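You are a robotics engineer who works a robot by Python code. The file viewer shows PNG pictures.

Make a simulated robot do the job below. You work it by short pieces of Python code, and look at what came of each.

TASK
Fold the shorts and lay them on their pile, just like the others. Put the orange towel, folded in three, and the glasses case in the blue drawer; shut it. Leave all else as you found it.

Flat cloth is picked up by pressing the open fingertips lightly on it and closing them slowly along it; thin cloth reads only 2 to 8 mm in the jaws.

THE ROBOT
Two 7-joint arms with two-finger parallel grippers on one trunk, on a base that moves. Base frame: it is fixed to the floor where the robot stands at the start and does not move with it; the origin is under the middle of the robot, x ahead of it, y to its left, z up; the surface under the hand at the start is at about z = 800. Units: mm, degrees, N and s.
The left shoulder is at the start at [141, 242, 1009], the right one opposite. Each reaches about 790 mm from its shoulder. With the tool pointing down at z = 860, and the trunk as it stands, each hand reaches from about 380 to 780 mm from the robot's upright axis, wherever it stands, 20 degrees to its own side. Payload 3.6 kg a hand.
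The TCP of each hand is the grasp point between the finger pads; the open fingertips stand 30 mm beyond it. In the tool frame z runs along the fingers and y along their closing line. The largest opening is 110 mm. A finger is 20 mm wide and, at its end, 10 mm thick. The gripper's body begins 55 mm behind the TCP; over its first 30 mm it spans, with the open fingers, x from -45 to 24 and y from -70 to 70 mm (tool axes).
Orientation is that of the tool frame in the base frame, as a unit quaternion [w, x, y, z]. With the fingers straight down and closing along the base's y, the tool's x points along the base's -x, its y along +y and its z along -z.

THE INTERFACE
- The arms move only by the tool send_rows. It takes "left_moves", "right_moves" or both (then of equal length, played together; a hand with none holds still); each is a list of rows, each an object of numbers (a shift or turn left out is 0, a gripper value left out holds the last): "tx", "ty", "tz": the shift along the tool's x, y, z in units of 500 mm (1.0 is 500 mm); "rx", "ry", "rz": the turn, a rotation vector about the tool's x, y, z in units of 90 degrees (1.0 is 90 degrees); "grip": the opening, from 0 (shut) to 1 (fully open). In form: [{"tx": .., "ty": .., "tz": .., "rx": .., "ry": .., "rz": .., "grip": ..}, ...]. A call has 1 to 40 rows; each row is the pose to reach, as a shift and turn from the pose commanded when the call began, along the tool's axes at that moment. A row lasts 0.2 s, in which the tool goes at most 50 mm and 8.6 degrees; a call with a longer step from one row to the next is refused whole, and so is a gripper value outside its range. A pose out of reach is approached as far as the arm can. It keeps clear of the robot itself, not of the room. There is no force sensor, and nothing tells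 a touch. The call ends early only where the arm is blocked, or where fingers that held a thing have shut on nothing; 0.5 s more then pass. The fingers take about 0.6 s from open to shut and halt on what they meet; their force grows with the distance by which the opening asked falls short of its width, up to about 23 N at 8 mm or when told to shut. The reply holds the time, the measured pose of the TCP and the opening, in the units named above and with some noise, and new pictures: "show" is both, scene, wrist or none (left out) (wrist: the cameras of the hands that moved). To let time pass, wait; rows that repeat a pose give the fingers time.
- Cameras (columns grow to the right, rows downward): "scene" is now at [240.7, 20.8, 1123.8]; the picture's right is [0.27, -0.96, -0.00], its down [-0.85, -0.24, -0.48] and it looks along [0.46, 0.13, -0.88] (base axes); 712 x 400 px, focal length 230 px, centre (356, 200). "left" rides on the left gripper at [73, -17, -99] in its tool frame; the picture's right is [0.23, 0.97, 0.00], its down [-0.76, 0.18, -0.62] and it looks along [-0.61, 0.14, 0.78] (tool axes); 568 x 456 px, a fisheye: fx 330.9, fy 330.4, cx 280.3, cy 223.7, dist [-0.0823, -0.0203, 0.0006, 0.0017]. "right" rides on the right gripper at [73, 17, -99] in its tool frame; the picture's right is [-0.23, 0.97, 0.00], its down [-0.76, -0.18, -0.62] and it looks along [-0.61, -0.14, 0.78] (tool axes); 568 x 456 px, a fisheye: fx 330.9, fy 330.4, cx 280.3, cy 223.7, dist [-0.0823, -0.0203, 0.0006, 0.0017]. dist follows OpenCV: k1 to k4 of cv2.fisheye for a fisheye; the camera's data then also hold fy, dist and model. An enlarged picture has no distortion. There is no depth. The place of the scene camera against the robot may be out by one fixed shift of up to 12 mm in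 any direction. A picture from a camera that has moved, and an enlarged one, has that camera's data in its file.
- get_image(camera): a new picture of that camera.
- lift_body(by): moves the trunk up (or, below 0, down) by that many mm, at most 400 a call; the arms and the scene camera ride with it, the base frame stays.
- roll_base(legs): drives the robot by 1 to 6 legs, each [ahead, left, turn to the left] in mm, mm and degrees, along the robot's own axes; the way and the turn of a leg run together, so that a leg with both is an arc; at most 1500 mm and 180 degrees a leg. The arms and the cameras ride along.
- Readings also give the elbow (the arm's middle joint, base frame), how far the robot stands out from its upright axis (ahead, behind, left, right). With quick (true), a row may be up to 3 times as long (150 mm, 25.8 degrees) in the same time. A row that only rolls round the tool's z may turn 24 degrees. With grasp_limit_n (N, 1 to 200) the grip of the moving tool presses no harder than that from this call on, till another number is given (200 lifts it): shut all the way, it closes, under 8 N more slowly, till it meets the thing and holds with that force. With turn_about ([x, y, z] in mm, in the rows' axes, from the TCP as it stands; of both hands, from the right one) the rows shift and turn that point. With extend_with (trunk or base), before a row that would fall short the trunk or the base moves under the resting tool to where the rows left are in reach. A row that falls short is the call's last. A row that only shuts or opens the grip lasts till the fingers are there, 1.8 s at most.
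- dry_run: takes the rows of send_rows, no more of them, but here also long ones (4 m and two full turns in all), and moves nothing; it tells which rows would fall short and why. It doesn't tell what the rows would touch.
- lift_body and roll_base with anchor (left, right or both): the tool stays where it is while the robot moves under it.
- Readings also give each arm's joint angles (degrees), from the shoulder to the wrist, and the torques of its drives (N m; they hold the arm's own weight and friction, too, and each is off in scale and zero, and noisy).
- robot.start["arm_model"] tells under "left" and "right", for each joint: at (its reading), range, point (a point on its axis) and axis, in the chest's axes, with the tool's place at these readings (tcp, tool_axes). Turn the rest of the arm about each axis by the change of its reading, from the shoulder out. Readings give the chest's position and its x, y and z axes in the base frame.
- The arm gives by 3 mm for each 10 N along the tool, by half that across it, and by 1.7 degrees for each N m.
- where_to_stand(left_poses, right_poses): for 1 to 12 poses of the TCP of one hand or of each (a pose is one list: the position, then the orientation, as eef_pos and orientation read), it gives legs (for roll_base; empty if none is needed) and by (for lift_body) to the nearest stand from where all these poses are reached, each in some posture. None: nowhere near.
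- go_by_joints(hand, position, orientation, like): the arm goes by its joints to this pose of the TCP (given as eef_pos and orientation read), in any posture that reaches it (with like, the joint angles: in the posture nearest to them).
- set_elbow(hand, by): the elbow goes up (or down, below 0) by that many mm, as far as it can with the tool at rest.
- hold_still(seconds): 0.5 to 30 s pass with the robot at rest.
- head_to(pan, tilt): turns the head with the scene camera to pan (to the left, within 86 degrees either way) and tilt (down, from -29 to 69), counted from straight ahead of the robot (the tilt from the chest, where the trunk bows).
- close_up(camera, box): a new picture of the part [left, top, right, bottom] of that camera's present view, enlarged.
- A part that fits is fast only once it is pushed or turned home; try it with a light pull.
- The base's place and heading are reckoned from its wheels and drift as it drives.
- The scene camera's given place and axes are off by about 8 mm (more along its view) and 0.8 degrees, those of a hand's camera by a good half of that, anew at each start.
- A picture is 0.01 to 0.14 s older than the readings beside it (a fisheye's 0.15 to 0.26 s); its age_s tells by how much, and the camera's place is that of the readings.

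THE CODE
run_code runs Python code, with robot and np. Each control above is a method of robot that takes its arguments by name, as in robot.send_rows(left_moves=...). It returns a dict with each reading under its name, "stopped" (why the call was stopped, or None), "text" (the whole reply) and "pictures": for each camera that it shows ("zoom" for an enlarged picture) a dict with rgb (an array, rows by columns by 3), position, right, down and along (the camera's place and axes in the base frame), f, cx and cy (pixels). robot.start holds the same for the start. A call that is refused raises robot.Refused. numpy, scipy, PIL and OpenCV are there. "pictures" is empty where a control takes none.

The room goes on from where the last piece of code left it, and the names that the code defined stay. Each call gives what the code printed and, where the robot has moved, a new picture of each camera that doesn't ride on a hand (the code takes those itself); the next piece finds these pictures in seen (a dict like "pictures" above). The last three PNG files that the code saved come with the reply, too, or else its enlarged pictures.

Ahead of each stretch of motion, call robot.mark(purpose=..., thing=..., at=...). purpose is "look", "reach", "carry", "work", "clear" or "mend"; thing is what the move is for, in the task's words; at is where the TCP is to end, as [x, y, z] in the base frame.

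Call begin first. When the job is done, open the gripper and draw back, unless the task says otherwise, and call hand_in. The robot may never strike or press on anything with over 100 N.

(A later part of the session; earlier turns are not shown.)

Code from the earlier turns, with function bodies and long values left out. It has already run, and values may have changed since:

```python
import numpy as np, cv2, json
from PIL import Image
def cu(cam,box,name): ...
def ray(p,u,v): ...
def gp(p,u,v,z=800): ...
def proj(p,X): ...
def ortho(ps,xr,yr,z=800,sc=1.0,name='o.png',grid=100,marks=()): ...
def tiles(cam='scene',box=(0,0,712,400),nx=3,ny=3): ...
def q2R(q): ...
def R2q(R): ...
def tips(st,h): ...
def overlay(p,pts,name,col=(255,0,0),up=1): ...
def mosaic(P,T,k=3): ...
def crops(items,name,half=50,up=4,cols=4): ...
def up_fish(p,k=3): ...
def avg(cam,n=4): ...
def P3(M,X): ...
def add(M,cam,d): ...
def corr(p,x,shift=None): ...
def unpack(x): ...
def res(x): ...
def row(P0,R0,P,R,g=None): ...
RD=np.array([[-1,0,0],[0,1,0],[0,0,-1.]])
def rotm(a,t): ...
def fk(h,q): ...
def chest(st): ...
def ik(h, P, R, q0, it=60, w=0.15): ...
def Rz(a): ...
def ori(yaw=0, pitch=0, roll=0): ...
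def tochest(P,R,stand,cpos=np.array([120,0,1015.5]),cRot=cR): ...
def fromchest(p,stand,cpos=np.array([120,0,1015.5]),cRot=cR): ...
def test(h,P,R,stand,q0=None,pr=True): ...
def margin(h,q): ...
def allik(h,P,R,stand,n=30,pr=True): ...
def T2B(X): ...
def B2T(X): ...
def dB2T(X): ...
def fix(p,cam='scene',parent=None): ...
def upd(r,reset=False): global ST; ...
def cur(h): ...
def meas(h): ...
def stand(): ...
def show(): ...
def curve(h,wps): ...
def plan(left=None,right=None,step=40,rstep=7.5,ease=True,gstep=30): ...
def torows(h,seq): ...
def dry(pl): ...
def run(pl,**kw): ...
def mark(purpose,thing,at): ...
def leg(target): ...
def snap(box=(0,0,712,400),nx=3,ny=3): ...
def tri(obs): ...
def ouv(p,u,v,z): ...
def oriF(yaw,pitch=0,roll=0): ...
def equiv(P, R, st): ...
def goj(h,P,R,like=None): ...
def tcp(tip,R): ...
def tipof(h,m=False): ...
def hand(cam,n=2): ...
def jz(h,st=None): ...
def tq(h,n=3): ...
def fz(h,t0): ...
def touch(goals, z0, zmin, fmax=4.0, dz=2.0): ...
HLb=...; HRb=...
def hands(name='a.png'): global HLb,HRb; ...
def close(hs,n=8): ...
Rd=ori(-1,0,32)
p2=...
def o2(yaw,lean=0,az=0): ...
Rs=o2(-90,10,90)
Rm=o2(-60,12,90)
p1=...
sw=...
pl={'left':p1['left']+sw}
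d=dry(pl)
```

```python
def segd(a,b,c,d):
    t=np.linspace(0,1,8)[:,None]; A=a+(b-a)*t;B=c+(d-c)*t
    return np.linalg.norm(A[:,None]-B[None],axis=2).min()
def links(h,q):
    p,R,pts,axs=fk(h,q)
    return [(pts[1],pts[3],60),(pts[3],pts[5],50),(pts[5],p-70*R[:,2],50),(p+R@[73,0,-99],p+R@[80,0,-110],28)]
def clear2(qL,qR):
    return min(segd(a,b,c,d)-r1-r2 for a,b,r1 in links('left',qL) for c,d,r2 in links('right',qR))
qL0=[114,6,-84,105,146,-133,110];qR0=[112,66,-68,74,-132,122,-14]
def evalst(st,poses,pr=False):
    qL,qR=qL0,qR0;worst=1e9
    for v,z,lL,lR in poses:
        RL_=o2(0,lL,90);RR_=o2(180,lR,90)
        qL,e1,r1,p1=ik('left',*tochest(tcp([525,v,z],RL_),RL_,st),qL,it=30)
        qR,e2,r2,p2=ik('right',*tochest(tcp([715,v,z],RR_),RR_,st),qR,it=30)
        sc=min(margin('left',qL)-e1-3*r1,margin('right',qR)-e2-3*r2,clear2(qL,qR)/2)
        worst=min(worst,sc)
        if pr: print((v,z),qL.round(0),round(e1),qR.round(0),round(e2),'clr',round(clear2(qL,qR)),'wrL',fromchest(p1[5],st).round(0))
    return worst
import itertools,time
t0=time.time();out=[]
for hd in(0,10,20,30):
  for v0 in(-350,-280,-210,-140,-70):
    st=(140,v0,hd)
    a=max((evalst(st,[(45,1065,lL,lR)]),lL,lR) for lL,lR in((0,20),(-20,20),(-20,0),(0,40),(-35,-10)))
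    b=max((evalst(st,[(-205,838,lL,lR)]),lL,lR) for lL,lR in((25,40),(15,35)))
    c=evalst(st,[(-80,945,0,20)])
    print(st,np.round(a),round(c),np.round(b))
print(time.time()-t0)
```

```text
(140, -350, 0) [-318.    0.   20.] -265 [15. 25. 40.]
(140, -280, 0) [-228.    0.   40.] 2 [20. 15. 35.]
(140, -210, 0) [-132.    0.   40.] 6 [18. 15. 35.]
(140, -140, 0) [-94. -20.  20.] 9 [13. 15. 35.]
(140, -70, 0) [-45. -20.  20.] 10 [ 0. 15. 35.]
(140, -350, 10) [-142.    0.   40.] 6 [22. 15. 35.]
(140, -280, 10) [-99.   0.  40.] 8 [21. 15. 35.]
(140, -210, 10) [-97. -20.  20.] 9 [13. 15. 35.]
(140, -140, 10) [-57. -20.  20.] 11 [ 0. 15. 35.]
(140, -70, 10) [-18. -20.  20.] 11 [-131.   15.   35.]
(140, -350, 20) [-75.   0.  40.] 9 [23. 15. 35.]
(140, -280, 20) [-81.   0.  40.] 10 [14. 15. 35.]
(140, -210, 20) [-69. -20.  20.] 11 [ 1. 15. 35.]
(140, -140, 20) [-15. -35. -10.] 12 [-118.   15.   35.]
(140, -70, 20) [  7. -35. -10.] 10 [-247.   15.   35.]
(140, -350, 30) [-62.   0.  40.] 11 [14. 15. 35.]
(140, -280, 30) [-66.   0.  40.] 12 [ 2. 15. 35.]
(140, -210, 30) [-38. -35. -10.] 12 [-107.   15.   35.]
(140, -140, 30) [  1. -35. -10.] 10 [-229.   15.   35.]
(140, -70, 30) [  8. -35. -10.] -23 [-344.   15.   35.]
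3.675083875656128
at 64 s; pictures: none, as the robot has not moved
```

```python
RL=o2(-89);RR=o2(91)
pl=plan(left=[(tcp([690,540,865],o2(-89,5,90)),o2(-89,5,90),55),(tcp([773,668,840],RL),RL,70)],right=[(tcp([778,220,905],o2(125,6,45)),o2(125,6,45),65),(tcp([776,476,840],RR),RR,70)],step=44)
d=dry(pl)
if 'every row' in d['text']:
    mark("reach","the shorts' half line",pl['right'][-1][0])
    run(pl); show(); hands()
    M5=snap();F5=fix(M5)
    ortho(F5,(430,1230),(100,1000),z=805,name='b.png',sc=1.2,grid=50)
    a=ortho(HLb,(550,1080),(570,780),z=804,name='t1.png',sc=2,grid=25,marks=[(738,668),(808,668)])
    b=ortho(HRb,(550,1080),(360,570),z=804,name='t2.png',sc=2,grid=25,marks=[(741,476),(811,476)])
    Image.fromarray(np.hstack([np.array(Image.open('t1.png')),np.array(Image.open('t2.png'))])).save('c.png')
    import os;os.remove('t1.png');os.remove('t2.png')
```

```text
15 rows: every row is in reach
t 67.9 stand [168.8 385.6   0.1] chest [236.8, 421.8, 1015.2] head [10.0, 44.9]
left [772.7 669.  869.2] cmd [773. 668. 870.] z [-0.  0. -1.] y [ 1.    0.01 -0.  ] open 69.1 q [99.0, 45.0, -64.0, 90.0, 135.0, -139.0, 6.0] tq [12.09, 0.3, 7.32, 0.5, -0.08, -0.01, 0.0]
right [774.7 476.5 870.6] cmd [776. 476. 870.] z [-0.   -0.01 -1.  ] y [-1.   -0.02  0.  ] open 69.5 q [112.0, -13.0, -80.0, 48.0, -137.0, 122.0, 108.0] tq [15.59, 0.23, 4.94, 0.43, -0.11, -0.11, 0.1]
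at 68 s; pictures: scene, a.png, b.png, c.png
```

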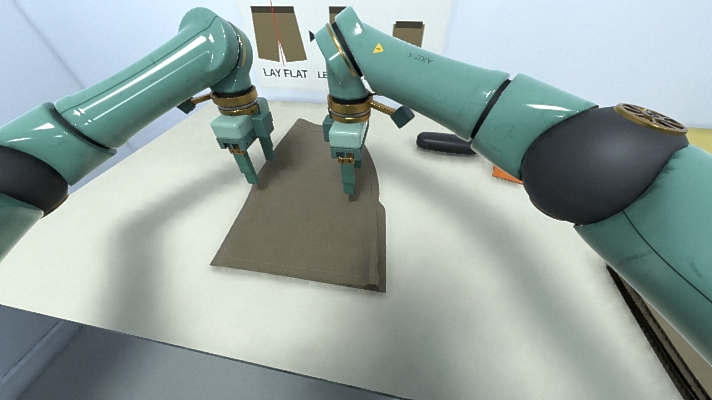

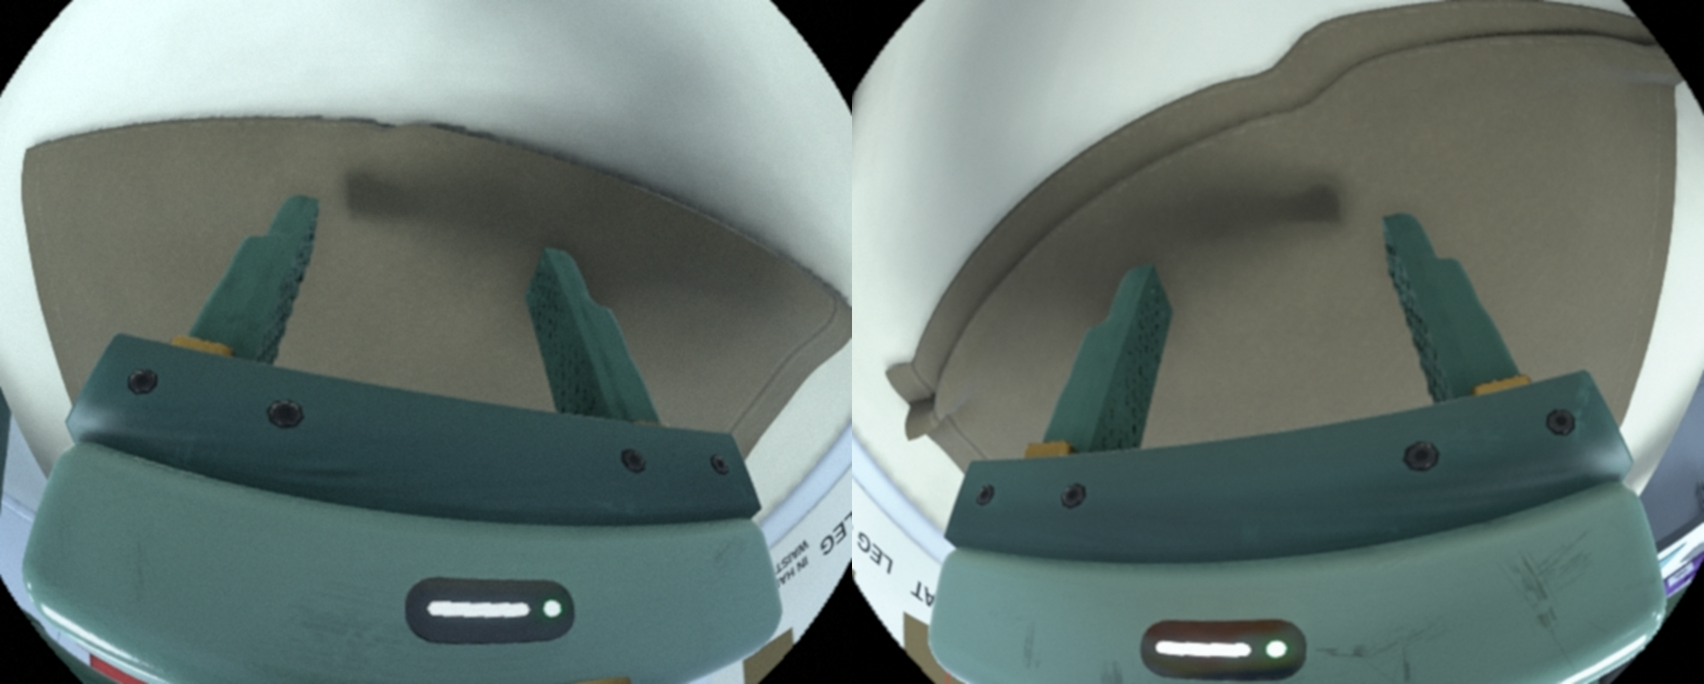

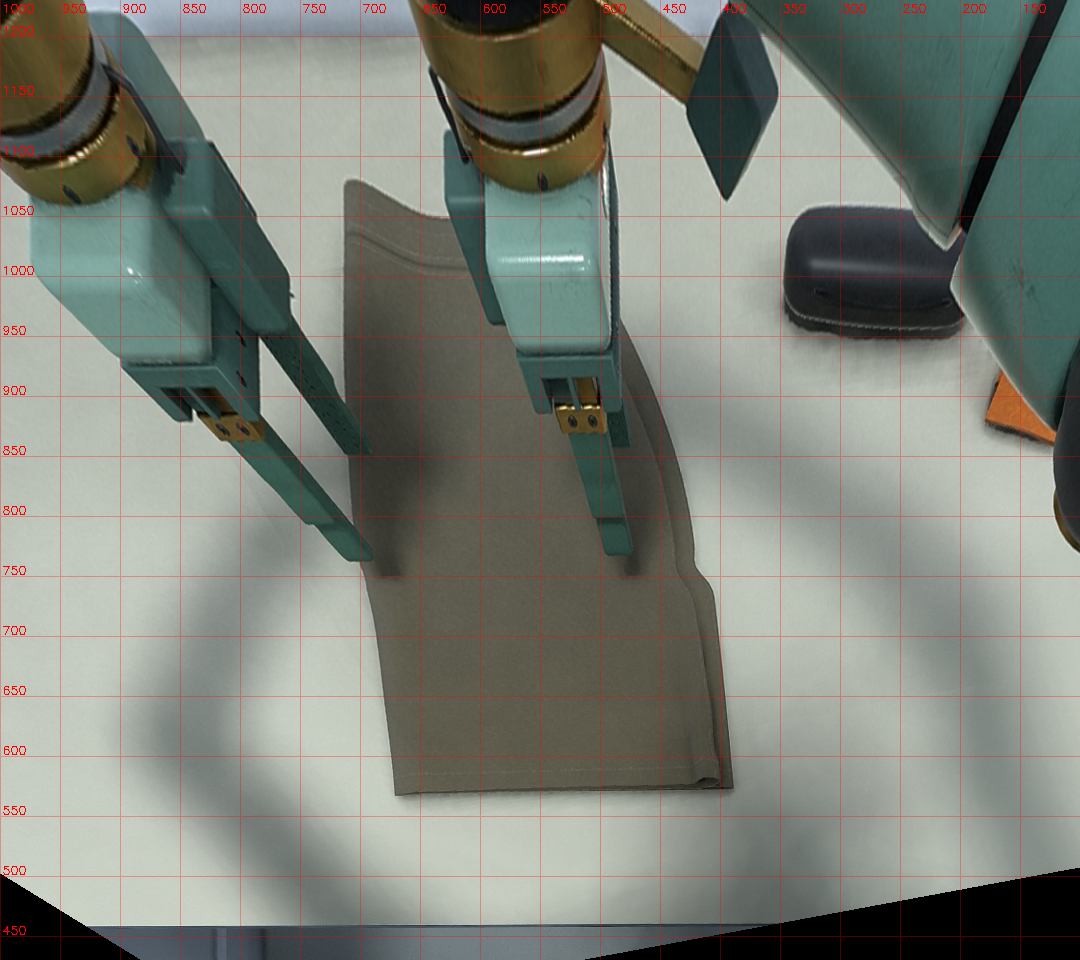

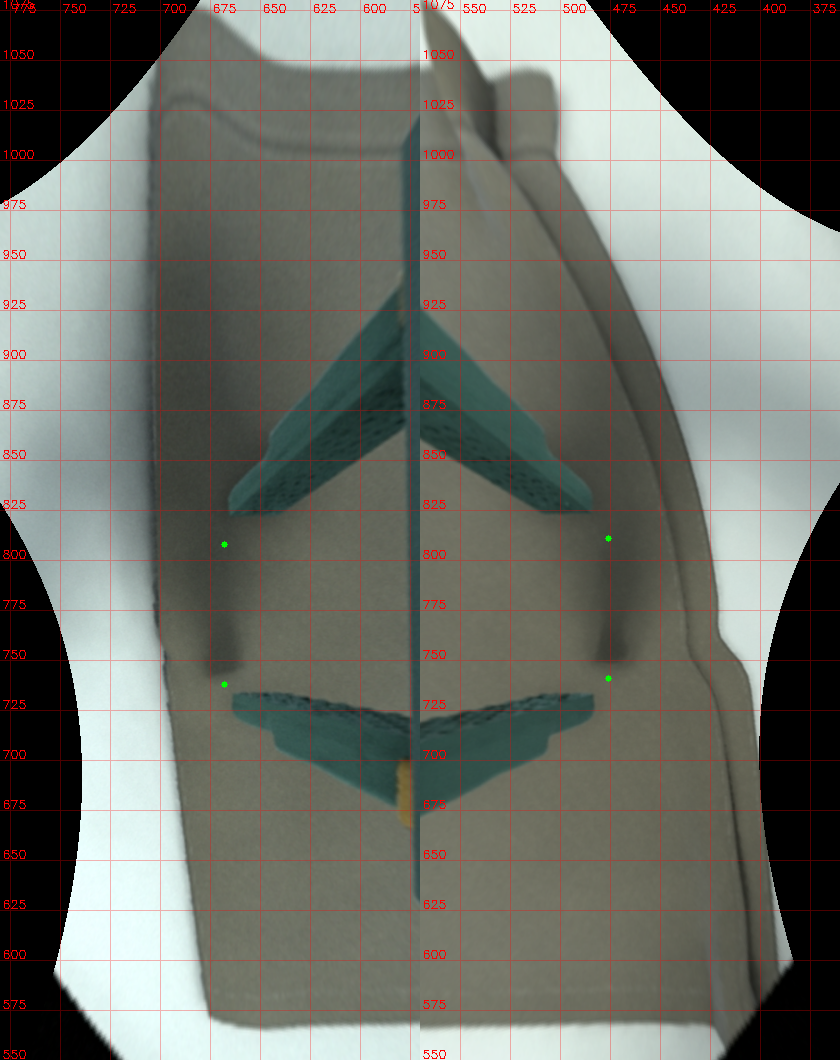

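```python
pl=plan(left=[(tcp([773,665,805],RL),RL,70)],right=[(tcp([776,478,805],RR),RR,70)],step=15)
mark("reach","the shorts' half line",tcp([776,478,801],RR))
run(pl)
zz=touch({'left':(773,665,RL,70),'right':(776,478,RR,70)},{'left':805,'right':805},{'left':795,'right':795},dz=3,fmax=3.5)
def close(hs,n=4):
    # shuts slowly; a hair of travel in each row keeps the rows at their 0.2 s
    return run({h:[(cur(h)[0]+[0,0,0.05*((i+1)%2)],cur(h)[1],g) for i,g in enumerate(np.linspace(cur(h)[2],0,n+1)[1:])] for h in hs})
mark("work","pinch the shorts along the half line",cur('right')[0])
close(['left','right'],6); show(); hands()
```

```text
left z 802 lag 1.1 F 2.9
right z 802 lag 0.7 F 2.3
left z 799 lag 3.0 F 7.3
right z 799 lag 2.7 F 5.4
t 73.6 stand [168.8 385.7   0.1] chest [235.6, 421.5, 1015.3] head [10.0, 44.9]
left [772.5 664.9 833.3] cmd [773. 665. 829.] z [ 0. -0. -1.] y [1.   0.01 0.  ] open 10.8 q [91.0, 45.0, -60.0, 91.0, 128.0, -136.0, 3.0] tq [8.61, 1.41, 4.18, 0.38, -0.11, -0.16, 0.04]
right [774.5 478.6 832.3] cmd [776. 478. 829.] z [ 0.    0.01 -1.  ] y [-1.   -0.02 -0.  ] open 7.6 q [107.0, -13.0, -80.0, 49.0, -138.0, 117.0, 111.0] tq [13.4, -0.04, 3.04, 0.21, -0.13, 0.08, 0.06]
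at 75 s; pictures: scene, a.png
```

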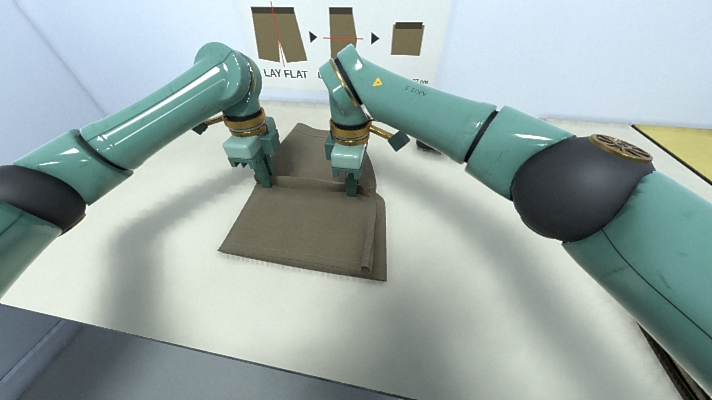

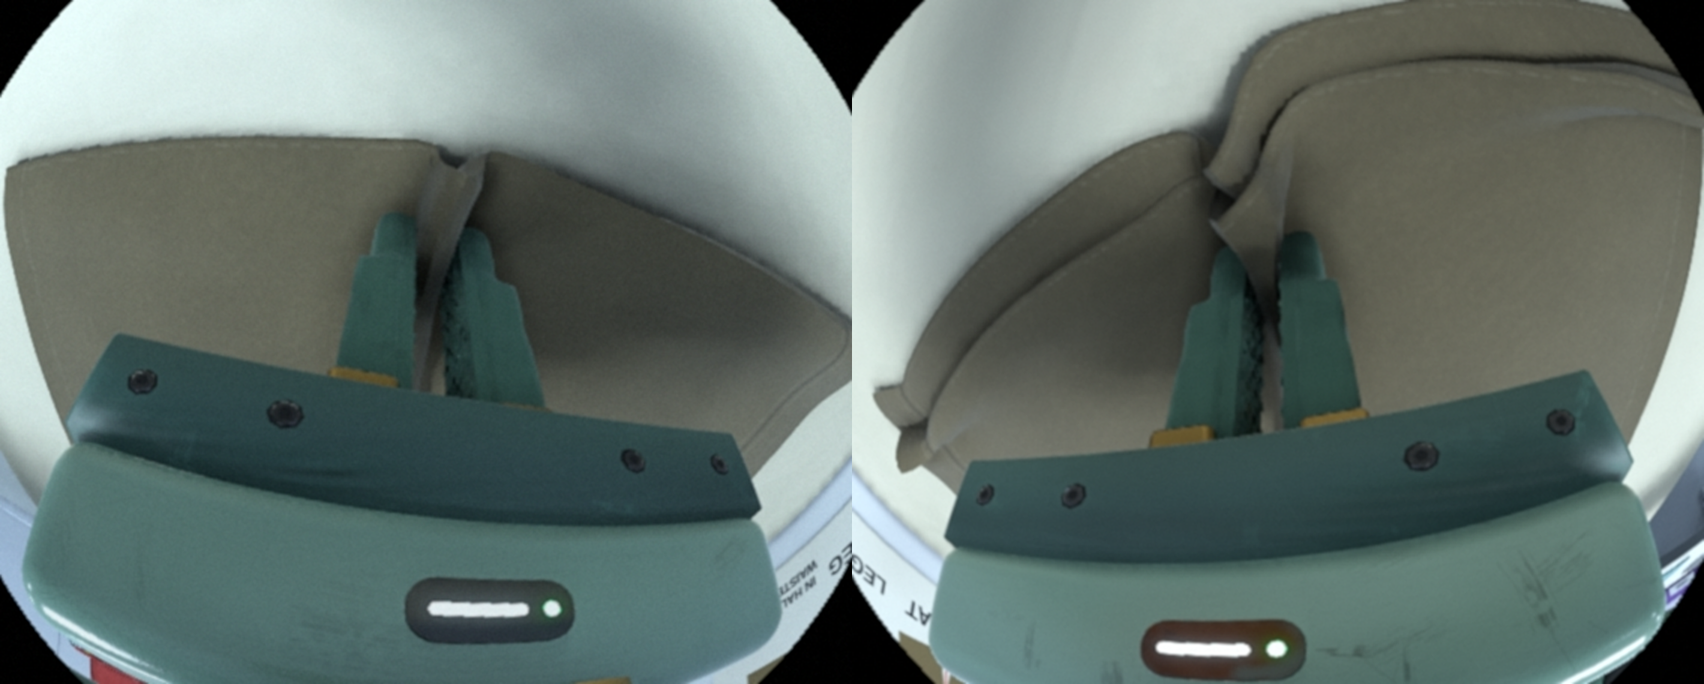

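```python
z=cu('right',[170,60,370,220],'a.png')
M5=snap();F5=fix(M5)
ortho(F5,(500,1100),(330,780),z=805,name='b.png',sc=1.6,grid=50)
z=cu('scene',[320,165,410,215],'c.png')
```

```text
at 83 s; pictures: a.png, b.png, c.png
```

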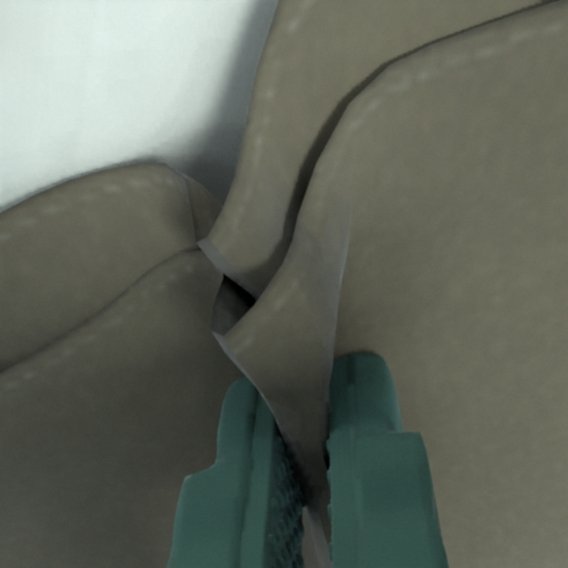

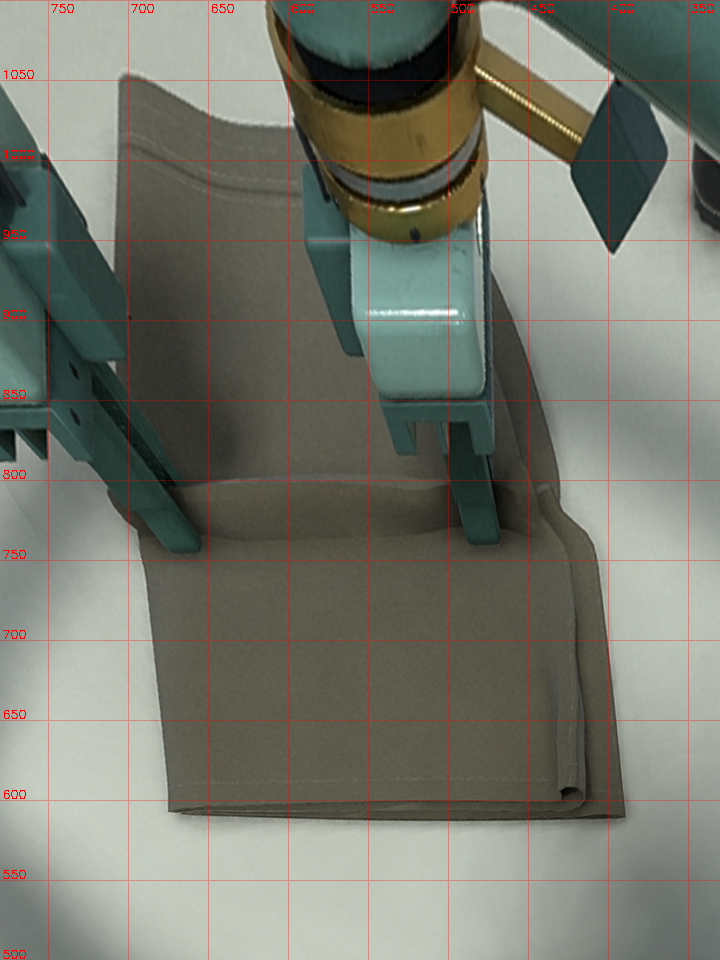

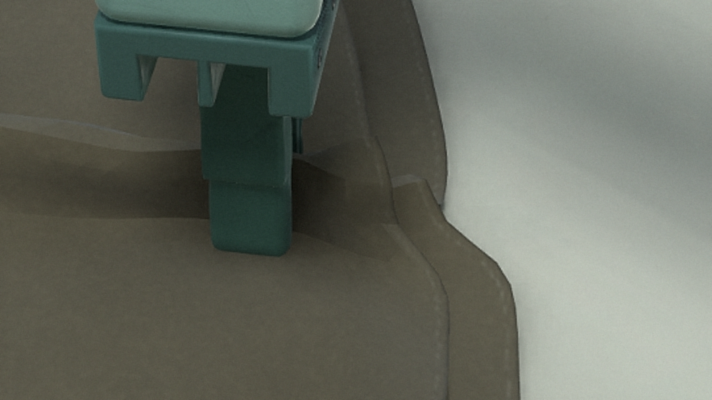

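```python
pl=plan(left=[(tcp([770,665,850],RL),RL),(tcp([735,665,930],RL),RL)],right=[(tcp([773,478,850],RR),RR),(tcp([738,478,930],RR),RR)],step=25)
d=dry(pl)
if 'every row' in d['text']:
    mark("carry","the shorts, hanging in half",pl['right'][-1][0])
    run(pl); show(); hands()
    z=cu('scene',[200,100,420,300],'c.png')
```

```text
7 rows: every row is in reach
t 87.5 stand [168.8 385.7   0.1] chest [236.4, 422.1, 1015.8] head [10.0, 44.9]
left [734.5 665.3 959.4] cmd [735. 665. 960.] z [ 0.  0. -1.] y [1.   0.01 0.  ] open 8.3 q [120.0, 50.0, -79.0, 96.0, 152.0, -138.0, 11.0] tq [11.21, -1.32, 7.36, -0.93, -0.03, -0.16, 0.0]
right [737.2 478.8 960.6] cmd [738. 478. 960.] z [-0.  0. -1.] y [-1.   -0.02  0.  ] open 7.6 q [122.0, -11.0, -79.0, 55.0, -133.0, 131.0, 109.0] tq [15.56, 2.48, 5.55, -0.46, -0.03, 0.01, 0.03]
at 88 s; pictures: scene, a.png, c.png
```

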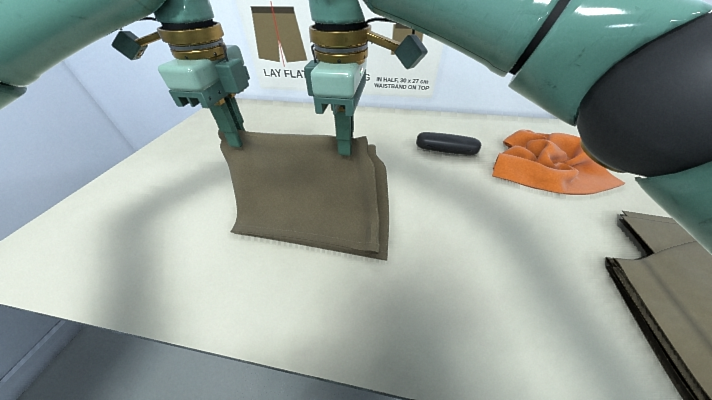

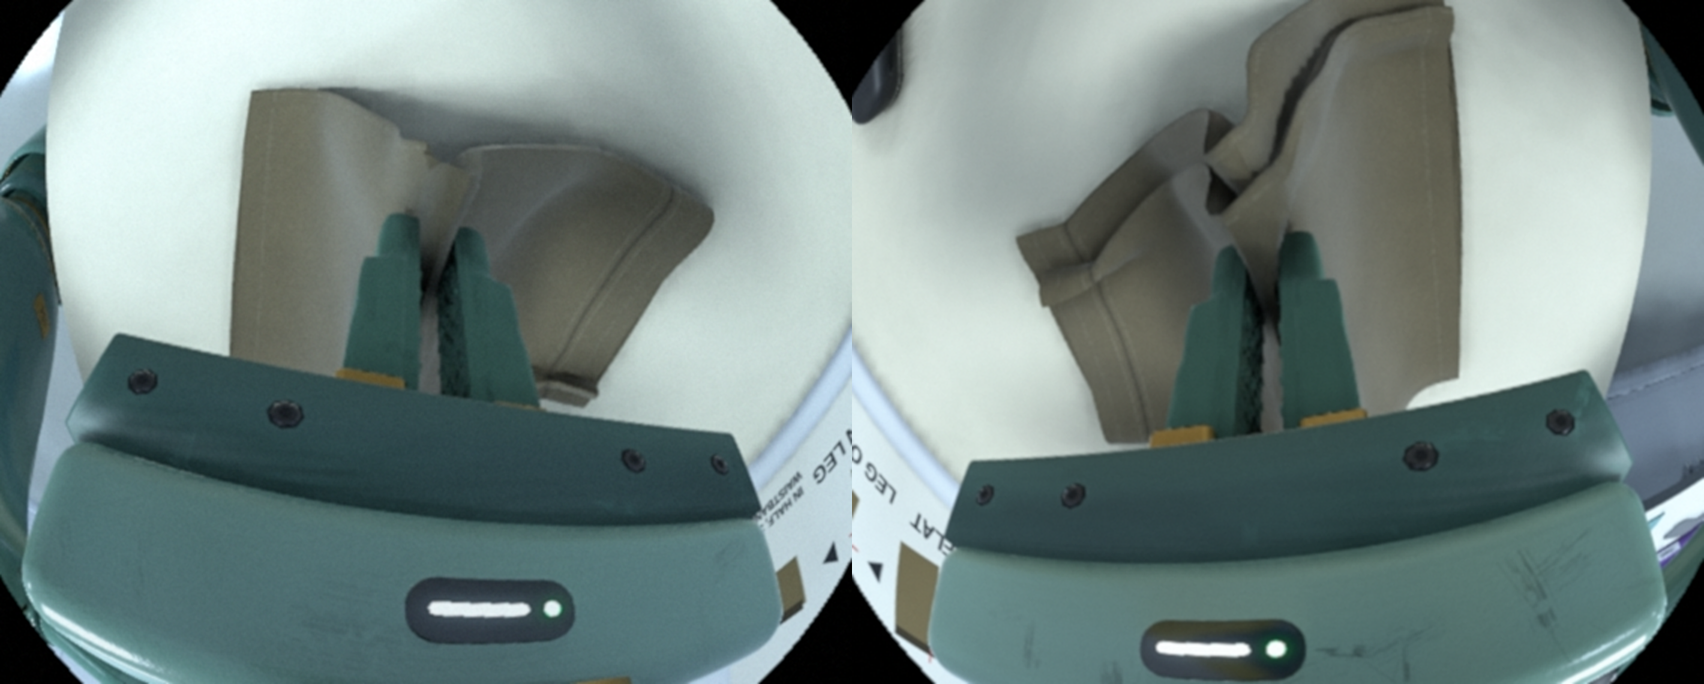

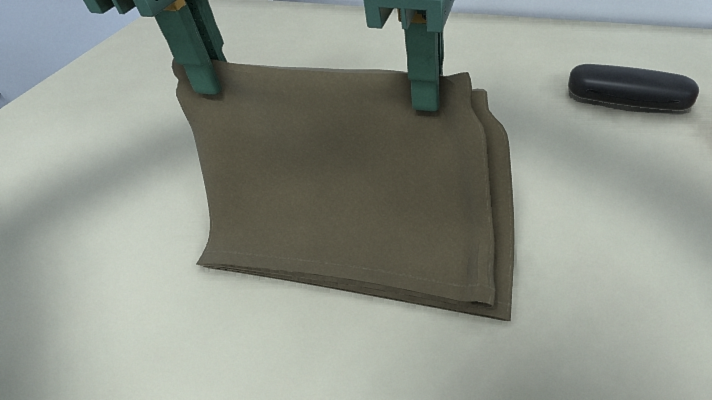

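```python
import re
def probe(xr,z):
    st=stand(); R=o2(0,90,0); P=np.array([st[0]+xr,st[1]-242,z])
    t=robot.dry_run(right_moves=torows('right',[(P,R,0)]))['text']
    if 'every row' in t or 'another posture' in t: return 0.
    m=re.search(r'trunk moved by (-?[\d.]+)',t); return float(m.group(1)) if m else None
for z in (1000,1150,1300,1450):
    lo,hi=600,1050;best=None
    while hi-lo>10:
        mid=(lo+hi)/2;b=probe(mid,z)
        if b is None: hi=mid
        else: lo=mid;best=b
    print(z,lo,best)
```

```text
1000 979.6875 -100.0
1150 930.46875 -50.0
1300 867.1875 50.0
1450 1042.96875 150.0
at 88 s; pictures: scene
```

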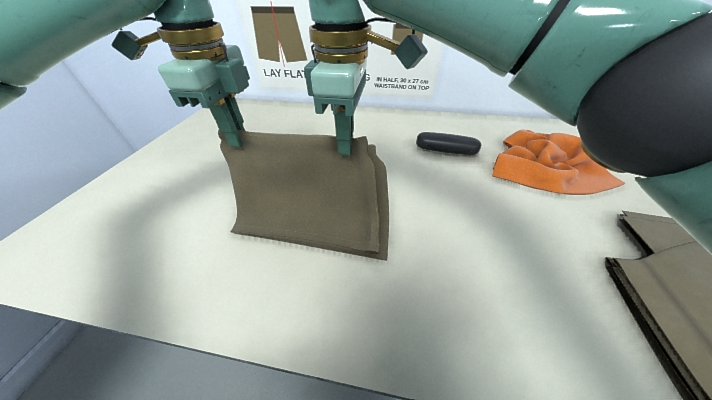

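```python
def probe(xr,z):
    st=stand(); R=o2(0,90,0); P=np.array([st[0]+xr,st[1]-242,z])
    t=robot.dry_run(right_moves=torows('right',[(P,R,0)]))['text']
    if 'with the base' in t or 'no clear posture' in t: return None
    if 'every row' in t or 'another posture' in t: return 0.
    m=re.search(r'trunk moved by (-?[\d.]+)',t); return float(m.group(1)) if m else None
for z in (1370,1450,1550,1700):
    lo,hi=600,1000;best=None
    while hi-lo>6:
        mid=(lo+hi)/2;b=probe(mid,z)
        if b is None: hi=mid
        else: lo=mid;best=b
    print(z,lo,best, None if best is None else lo-190-np.sqrt(600**2-(z-1009-best)**2))
def chestm(dz):
    x=max(0,120-0.42*dz); b=max(0,19.9-0.07*dz)
    return np.array([x,0,1015.5+dz]),rotm([0,1,0],np.radians(b))
def evalst(st,dz,poses,pr=False):
    cp_,cR_=chestm(dz)
    qL,qR=qL0,qR0;worst=1e9
    for v,z,lL,lR in poses:
        RL_=o2(0,lL,90);RR_=o2(180,lR,90)
        qL,e1,r1,p1=ik('left',*tochest(tcp([525,v,z],RL_),RL_,st,cp_,cR_),qL,it=30)
        qR,e2,r2,p2=ik('right',*tochest(tcp([712,v,z],RR_),RR_,st,cp_,cR_),qR,it=30)
        sc=min(margin('left',qL)-e1-3*r1,margin('right',qR)-e2-3*r2,clear2(qL,qR)/2)
        worst=min(worst,sc)
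        if pr: print((v,z),qL.round(0),round(e1),qR.round(0),round(e2),'clr',round(clear2(qL,qR)))
    return worst
for dz in (80,150):
 for hd in(10,20,30):
  for v0 in(-280,-210,-140,-70):
    st=(160,v0,hd)
    a=max((evalst(st,dz,[(45,1065,lL,lR)]),lL,lR) for lL,lR in((0,0),(0,20),(-15,10)))
    a2=max((evalst(st,dz,[(-25,1000,lL,lR)]),lL,lR) for lL,lR in((0,0),(0,20),(10,25)))
    b=max((evalst(st,dz,[(-205,838,lL,lR)]),lL,lR) for lL,lR in((30,40),(20,35)))
    print(dz,st,np.round(a),np.round(a2),np.round(b))
```

```text
1370 840.625 150.0 88.94982696846921
1450 825.0 350.0 41.94098101453676
1550 818.75 500.0 30.152472440789325
1700 812.5 600.0 29.44098101453676
80 (160, -280, 10) [-125.    0.   20.] [12. 10. 25.] [21. 20. 35.]
80 (160, -210, 10) [-1.  0. 20.] [14.  0. 20.] [ 9. 20. 35.]
80 (160, -140, 10) [  5. -15.  10.] [15.  0. 20.] [-31.  20.  35.]
80 (160, -70, 10) [  9. -15.  10.] [16.  0. 20.] [-167.   20.   35.]
80 (160, -280, 20) [-2.  0. 20.] [15.  0. 20.] [10. 20. 35.]
80 (160, -210, 20) [  4. -15.  10.] [16.  0. 20.] [-18.  20.  35.]
80 (160, -140, 20) [  7. -15.  10.] [16.  0. 20.] [-144.   20.   35.]
80 (160, -70, 20) [ 11. -15.  10.] [16.  0. 20.] [-276.   20.   35.]
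80 (160, -280, 30) [ 5.  0. 20.] [16.  0. 20.] [-4. 20. 35.]
80 (160, -210, 30) [  5. -15.  10.] [17.  0. 20.] [-125.   20.   35.]
80 (160, -140, 30) [  8. -15.  10.] [17.  0. 20.] [-249.   20.   35.]
80 (160, -70, 30) [ 12. -15.  10.] [10.  0. 20.] [-370.   20.   35.]
150 (160, -280, 10) [-139.    0.   20.] [10. 10. 25.] [22. 20. 35.]
150 (160, -210, 10) [-42.   0.  20.] [24. 10. 25.] [10. 20. 35.]
150 (160, -140, 10) [16.  0. 20.] [27.  0. 20.] [-26.  20.  35.]
150 (160, -70, 10) [ 23. -15.  10.] [29.  0. 20.] [-182.   20.   35.]
150 (160, -280, 20) [-57.   0.  20.] [28. 10. 25.] [11. 20. 35.]
150 (160, -210, 20) [17.  0. 20.] [29.  0. 20.] [-6. 20. 35.]
150 (160, -140, 20) [ 20. -15.  10.] [29.  0. 20.] [-146.   20.   35.]
150 (160, -70, 20) [ 23. -15.  10.] [22.  0. 20.] [-291.   20.   35.]
150 (160, -280, 30) [18.  0. 20.] [29.  0. 20.] [ 1. 20. 35.]
150 (160, -210, 30) [18.  0. 20.] [29.  0. 20.] [-119.   20.   35.]
150 (160, -140, 30) [ 20. -15.  10.] [22.  0. 20.] [-253.   20.   35.]
150 (160, -70, 30) [ 23. -15.  10.] [10.  0. 20.] [-382.   20.   35.]
at 88 s; pictures: scene
```

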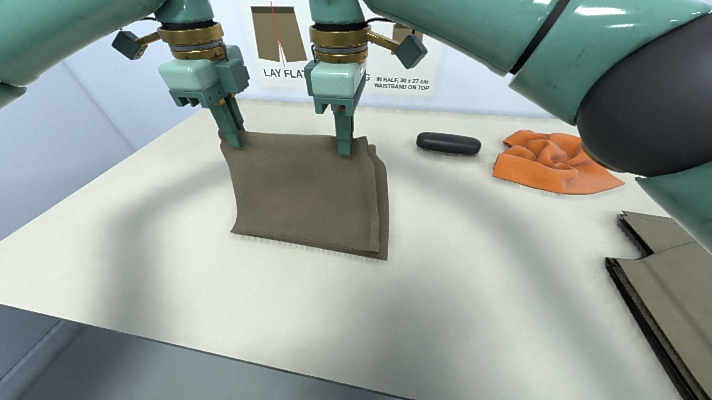

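```python
pl=plan(left=[(tcp([685,660,965],RL),RL)],right=[(tcp([688,473,965],RR),RR)],step=25)
d=dry(pl)
if 'every row' in d['text']:
    mark("carry","the shorts, hanging in half",[688,473,1120])
    run(pl)
    upd(robot.lift_body(by=125),True); show()
    def pair(c,ang,z,lL=0,lR=0,half=93.5):
        # c: middle of the two fingertips; ang: turn of the fold line (0 = across, 90 = as on the pile)
        e=Rz(ang)@np.array([0,1.,0]); c=np.array([c[0],c[1],z],float)
        RL_=o2(-90+ang,lL,ang);RR_=o2(90+ang,lR,ang)
        return (tcp(c+half*e,RL_),RL_),(tcp(c-half*e,RR_),RR_)
    def planpair(L,**kw):
        ps=[pair(*a) for a in L]; return plan(left=[p[0] for p in ps],right=[p[1] for p in ps],**kw)
    c0=(tipof('left')+tipof('right'))/2; print(c0)
    c1=np.array([676,463])
    pl=planpair([(c0[:2]+(c1-c0[:2])*f,1+71*f,c0[2]+(1082-c0[2])*f,0,10*f) for f in(.25,.5,.75,1)],step=25,rstep=6)
    d=dry(pl)
    hands()
```

```text
4 rows: every row is in reach
t 91.0 stand [168.9 385.7   0.1] chest [184.9, 414.5, 1140.3] head [10.0, 44.9]
left [ 686.   660.1 1118.9] cmd [ 686.   660.1 1118.9] z [-0. -0. -1.] y [ 1.    0.02 -0.  ] open 8.3 q [128.0, 48.0, -96.0, 92.0, 155.0, -129.0, 2.0] tq [12.02, -1.71, 7.28, -1.42, 0.03, -0.21, 0.05]
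right [ 688.9  473.7 1118.4] cmd [ 688.9  473.7 1118.4] z [ 0.  0. -1.] y [-1.   -0.02 -0.  ] open 7.6 q [124.0, -11.0, -92.0, 51.0, -110.0, 122.0, 111.0] tq [15.75, 3.33, 5.44, -2.87, 0.04, 0.08, 0.02]
[ 687.5   566.88 1088.65]
13 rows: every row is in reach
at 92 s; pictures: scene, a.png
```

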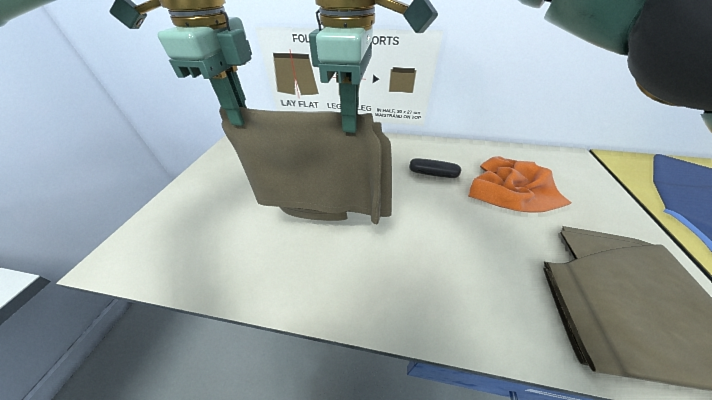

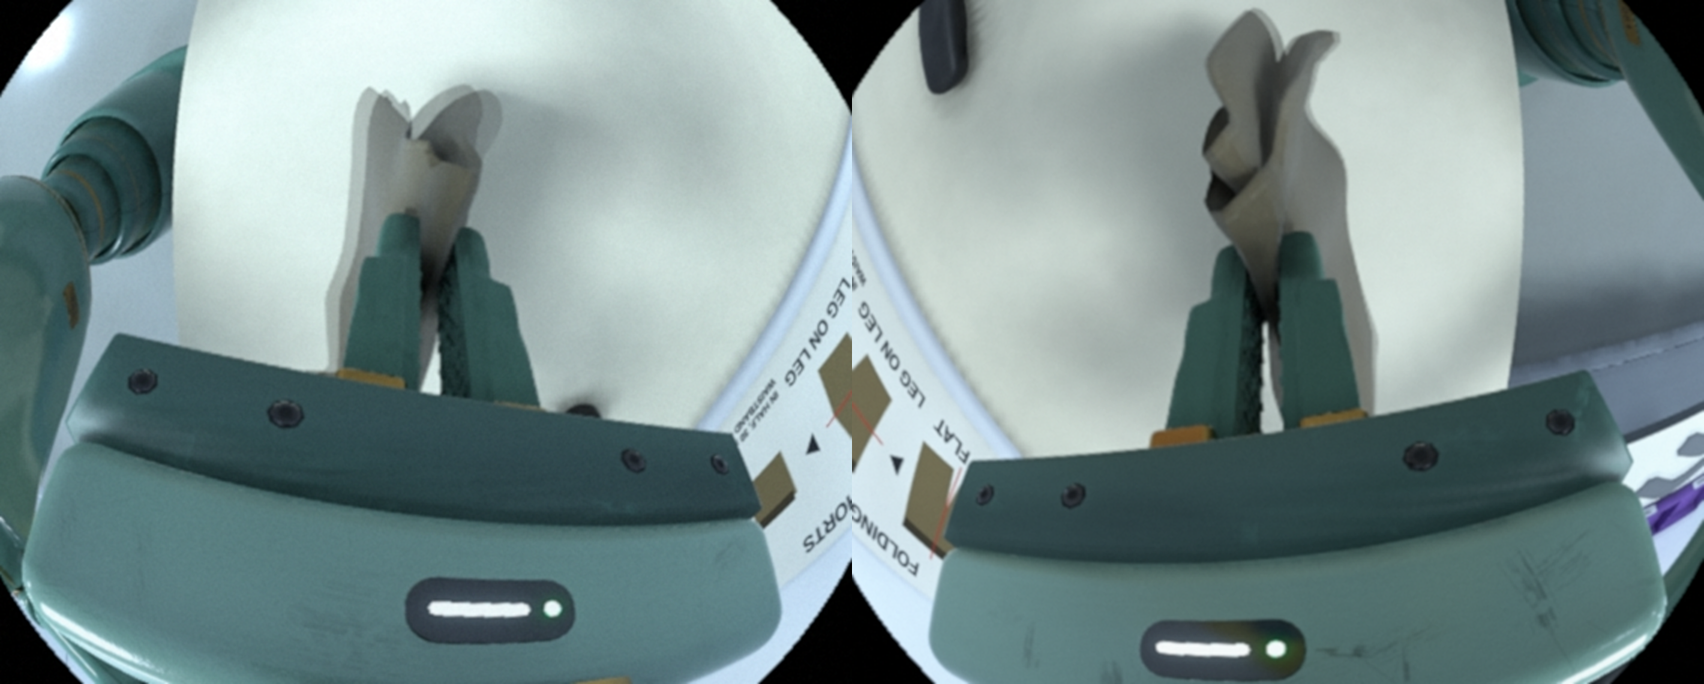

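```python
mark("carry","the shorts, to their pile",[712,55,1112])
run(pl)
upd(robot.roll_base(legs=[leg((158,-172,18))]),True)
upd(robot.head_to(pan=-5,tilt=52))
show()
M6=snap();F6=fix(M6)
ortho(F6,(400,1000),(-400,300),z=820,name='b.png',sc=1.6,grid=50)
hands()
print(tipof('left'),tipof('right'))
```

```text
t 101.0 stand [ 163.1 -181.1   18. ] chest [247.2, -125.1, 1140.4] head [-5.0, 52.0]
left [ 520.2   50.6 1112.1] cmd [ 520.1   51.2 1112. ] z [ 0.    0.01 -1.  ] y [0.   1.   0.01] open 7.6 q [146.0, 30.0, -111.0, 111.0, 156.0, -98.0, 83.0] tq [9.79, -0.41, 6.05, -3.03, 0.15, -0.07, 0.06]
right [ 707.1   44.4 1112.8] cmd [ 707.1   44.9 1112.7] z [-0.    0.17 -0.99] y [-0.   -0.99 -0.17] open 7.2 q [121.0, -5.0, -94.0, 45.0, -103.0, 111.0, 33.0] tq [16.77, 2.54, 4.36, -2.75, -0.14, -0.33, -0.01]
[ 520.21   51.33 1082.  ] [ 707.04   50.   1083.14]
at 105 s; pictures: scene, b.png, a.png
```

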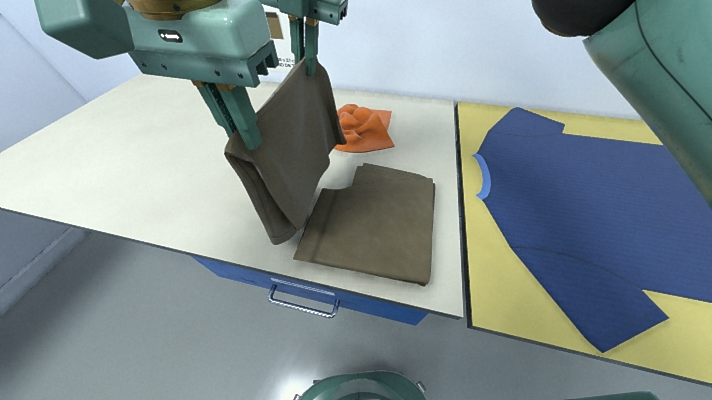

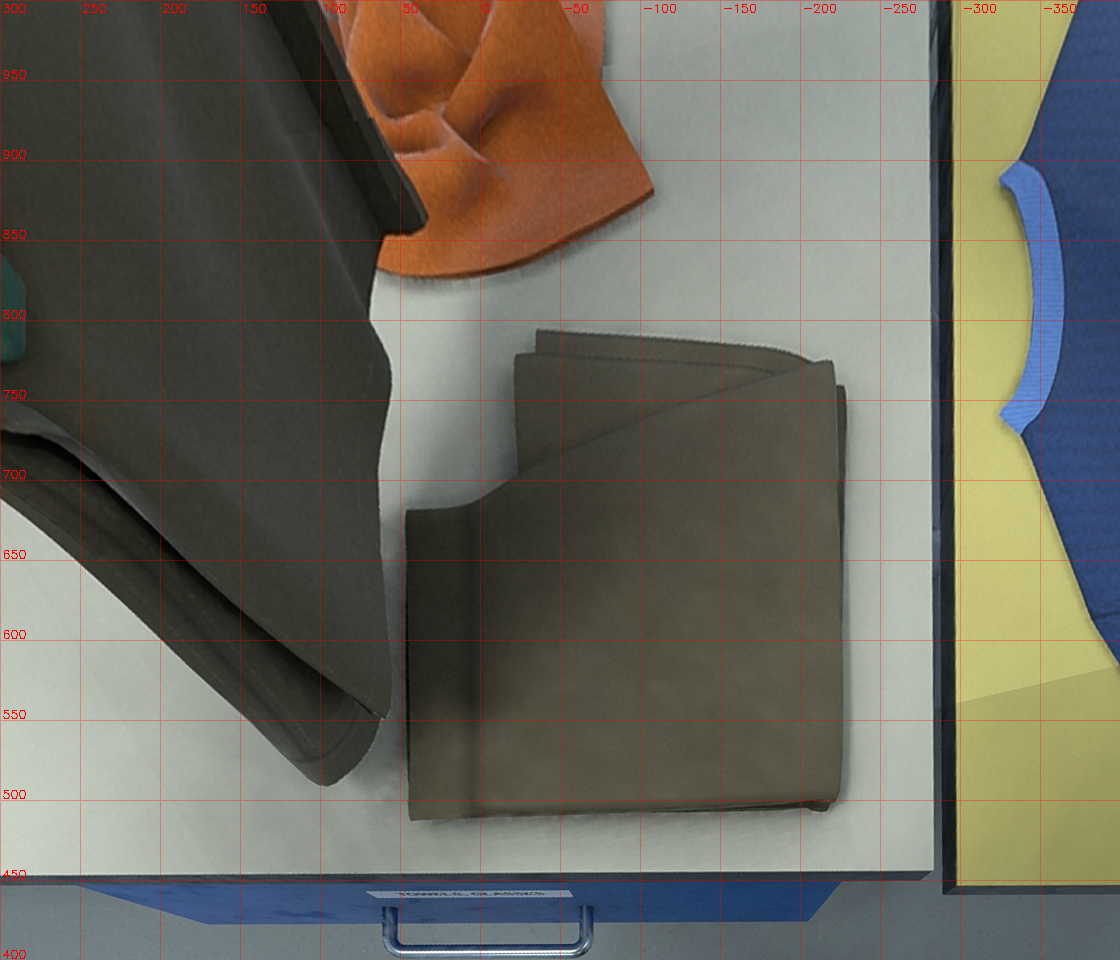

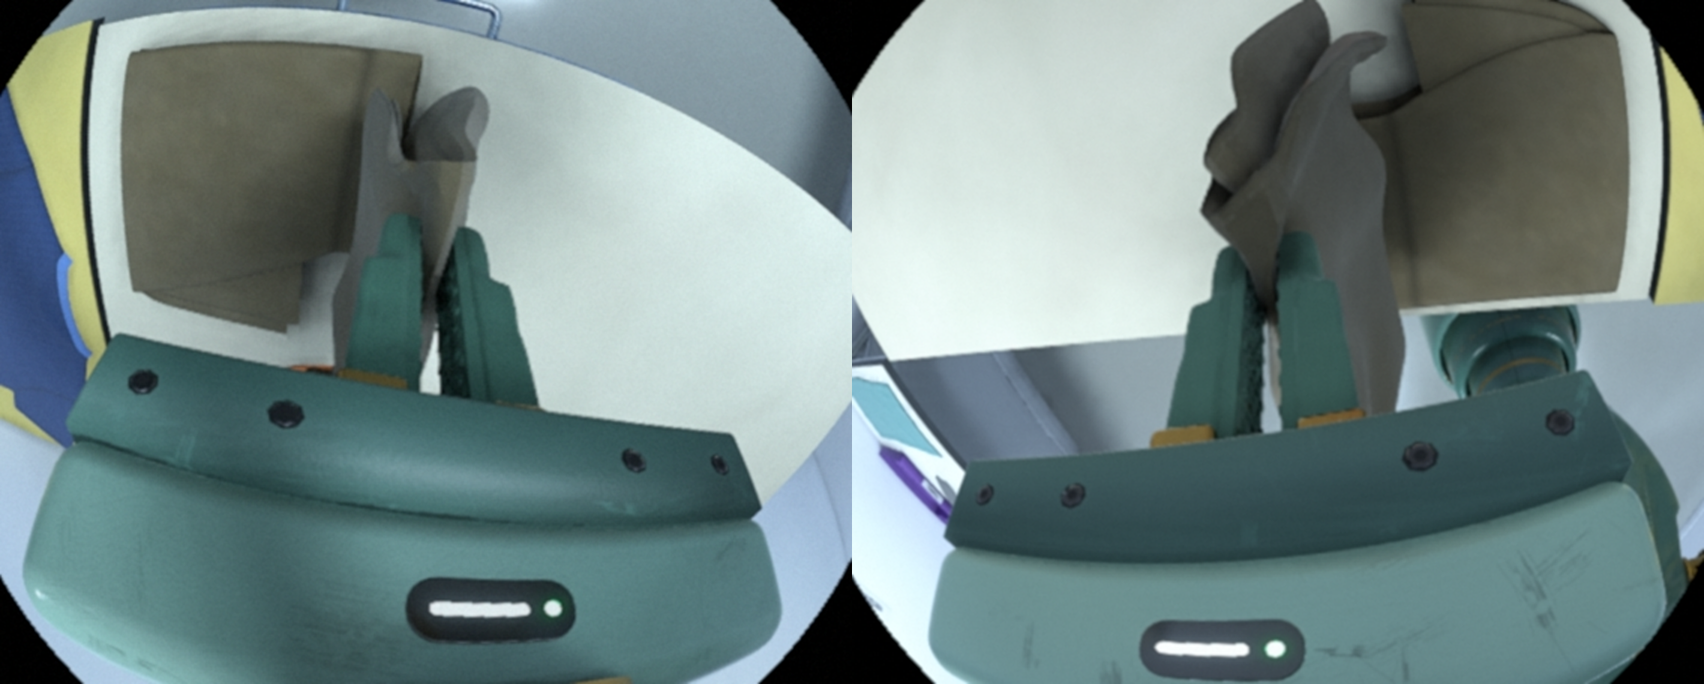

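```python
k=2/1.5
def hl(u,v): return (u*k,v*k)
def hr(u,v): return ((u-852)*k,v*k)
def so(u,v,z=820,F=None): return ouv(F or F6,u,v,z)
print('NL',tri([(F6,so(488,44)),(HLb,hl(422,55))]))
print('FR',tri([(F6,so(774,-220)),(HLb,hl(133,290)),(HRb,hr(1615,35))]))
print('hem1',tri([(F6,so(779,-21)),(HLb,hl(299,323)),(HRb,hr(1410,12))]))
print('hem2',tri([(F6,so(794,-35)),(HLb,hl(286,332))]))
print('leg inner corner',tri([(F6,so(551,59)),(HLb,hl(381,88))]))
print('waist fold',tri([(F6,so(510,95)),(HLb,hl(470,87))]))
print('leg outer corner',tri([(F6,so(858,33)),(HRb,hr(1386,36))]))
ortho(HLb,(440,820),(-300,120),z=818,name='a.png',sc=2,grid=50)
ortho(HRb,(440,820),(-300,120),z=818,name='b.png',sc=2,grid=50)
```

```text
NL (array([486.35,  41.84, 825.1 ]), [0.2, 0.2])
FR (array([ 764.63, -219.14,  828.39]), [1.1, 1.5, 1.4])
hem1 (array([767.45, -24.83, 830.22]), [1.3, 3.9, 4.8])
hem2 (array([787.67, -35.64, 824.09]), [1.4, 1.4])
leg inner corner (array([505.42,  19.85, 911.09]), [0.3, 0.3])
waist fold (array([501.21,  82.41, 843.57]), [0.9, 0.9])
leg outer corner (array([754.49,  -1.69, 906.96]), [2.4, 2.4])
at 105 s; pictures: a.png, b.png
```

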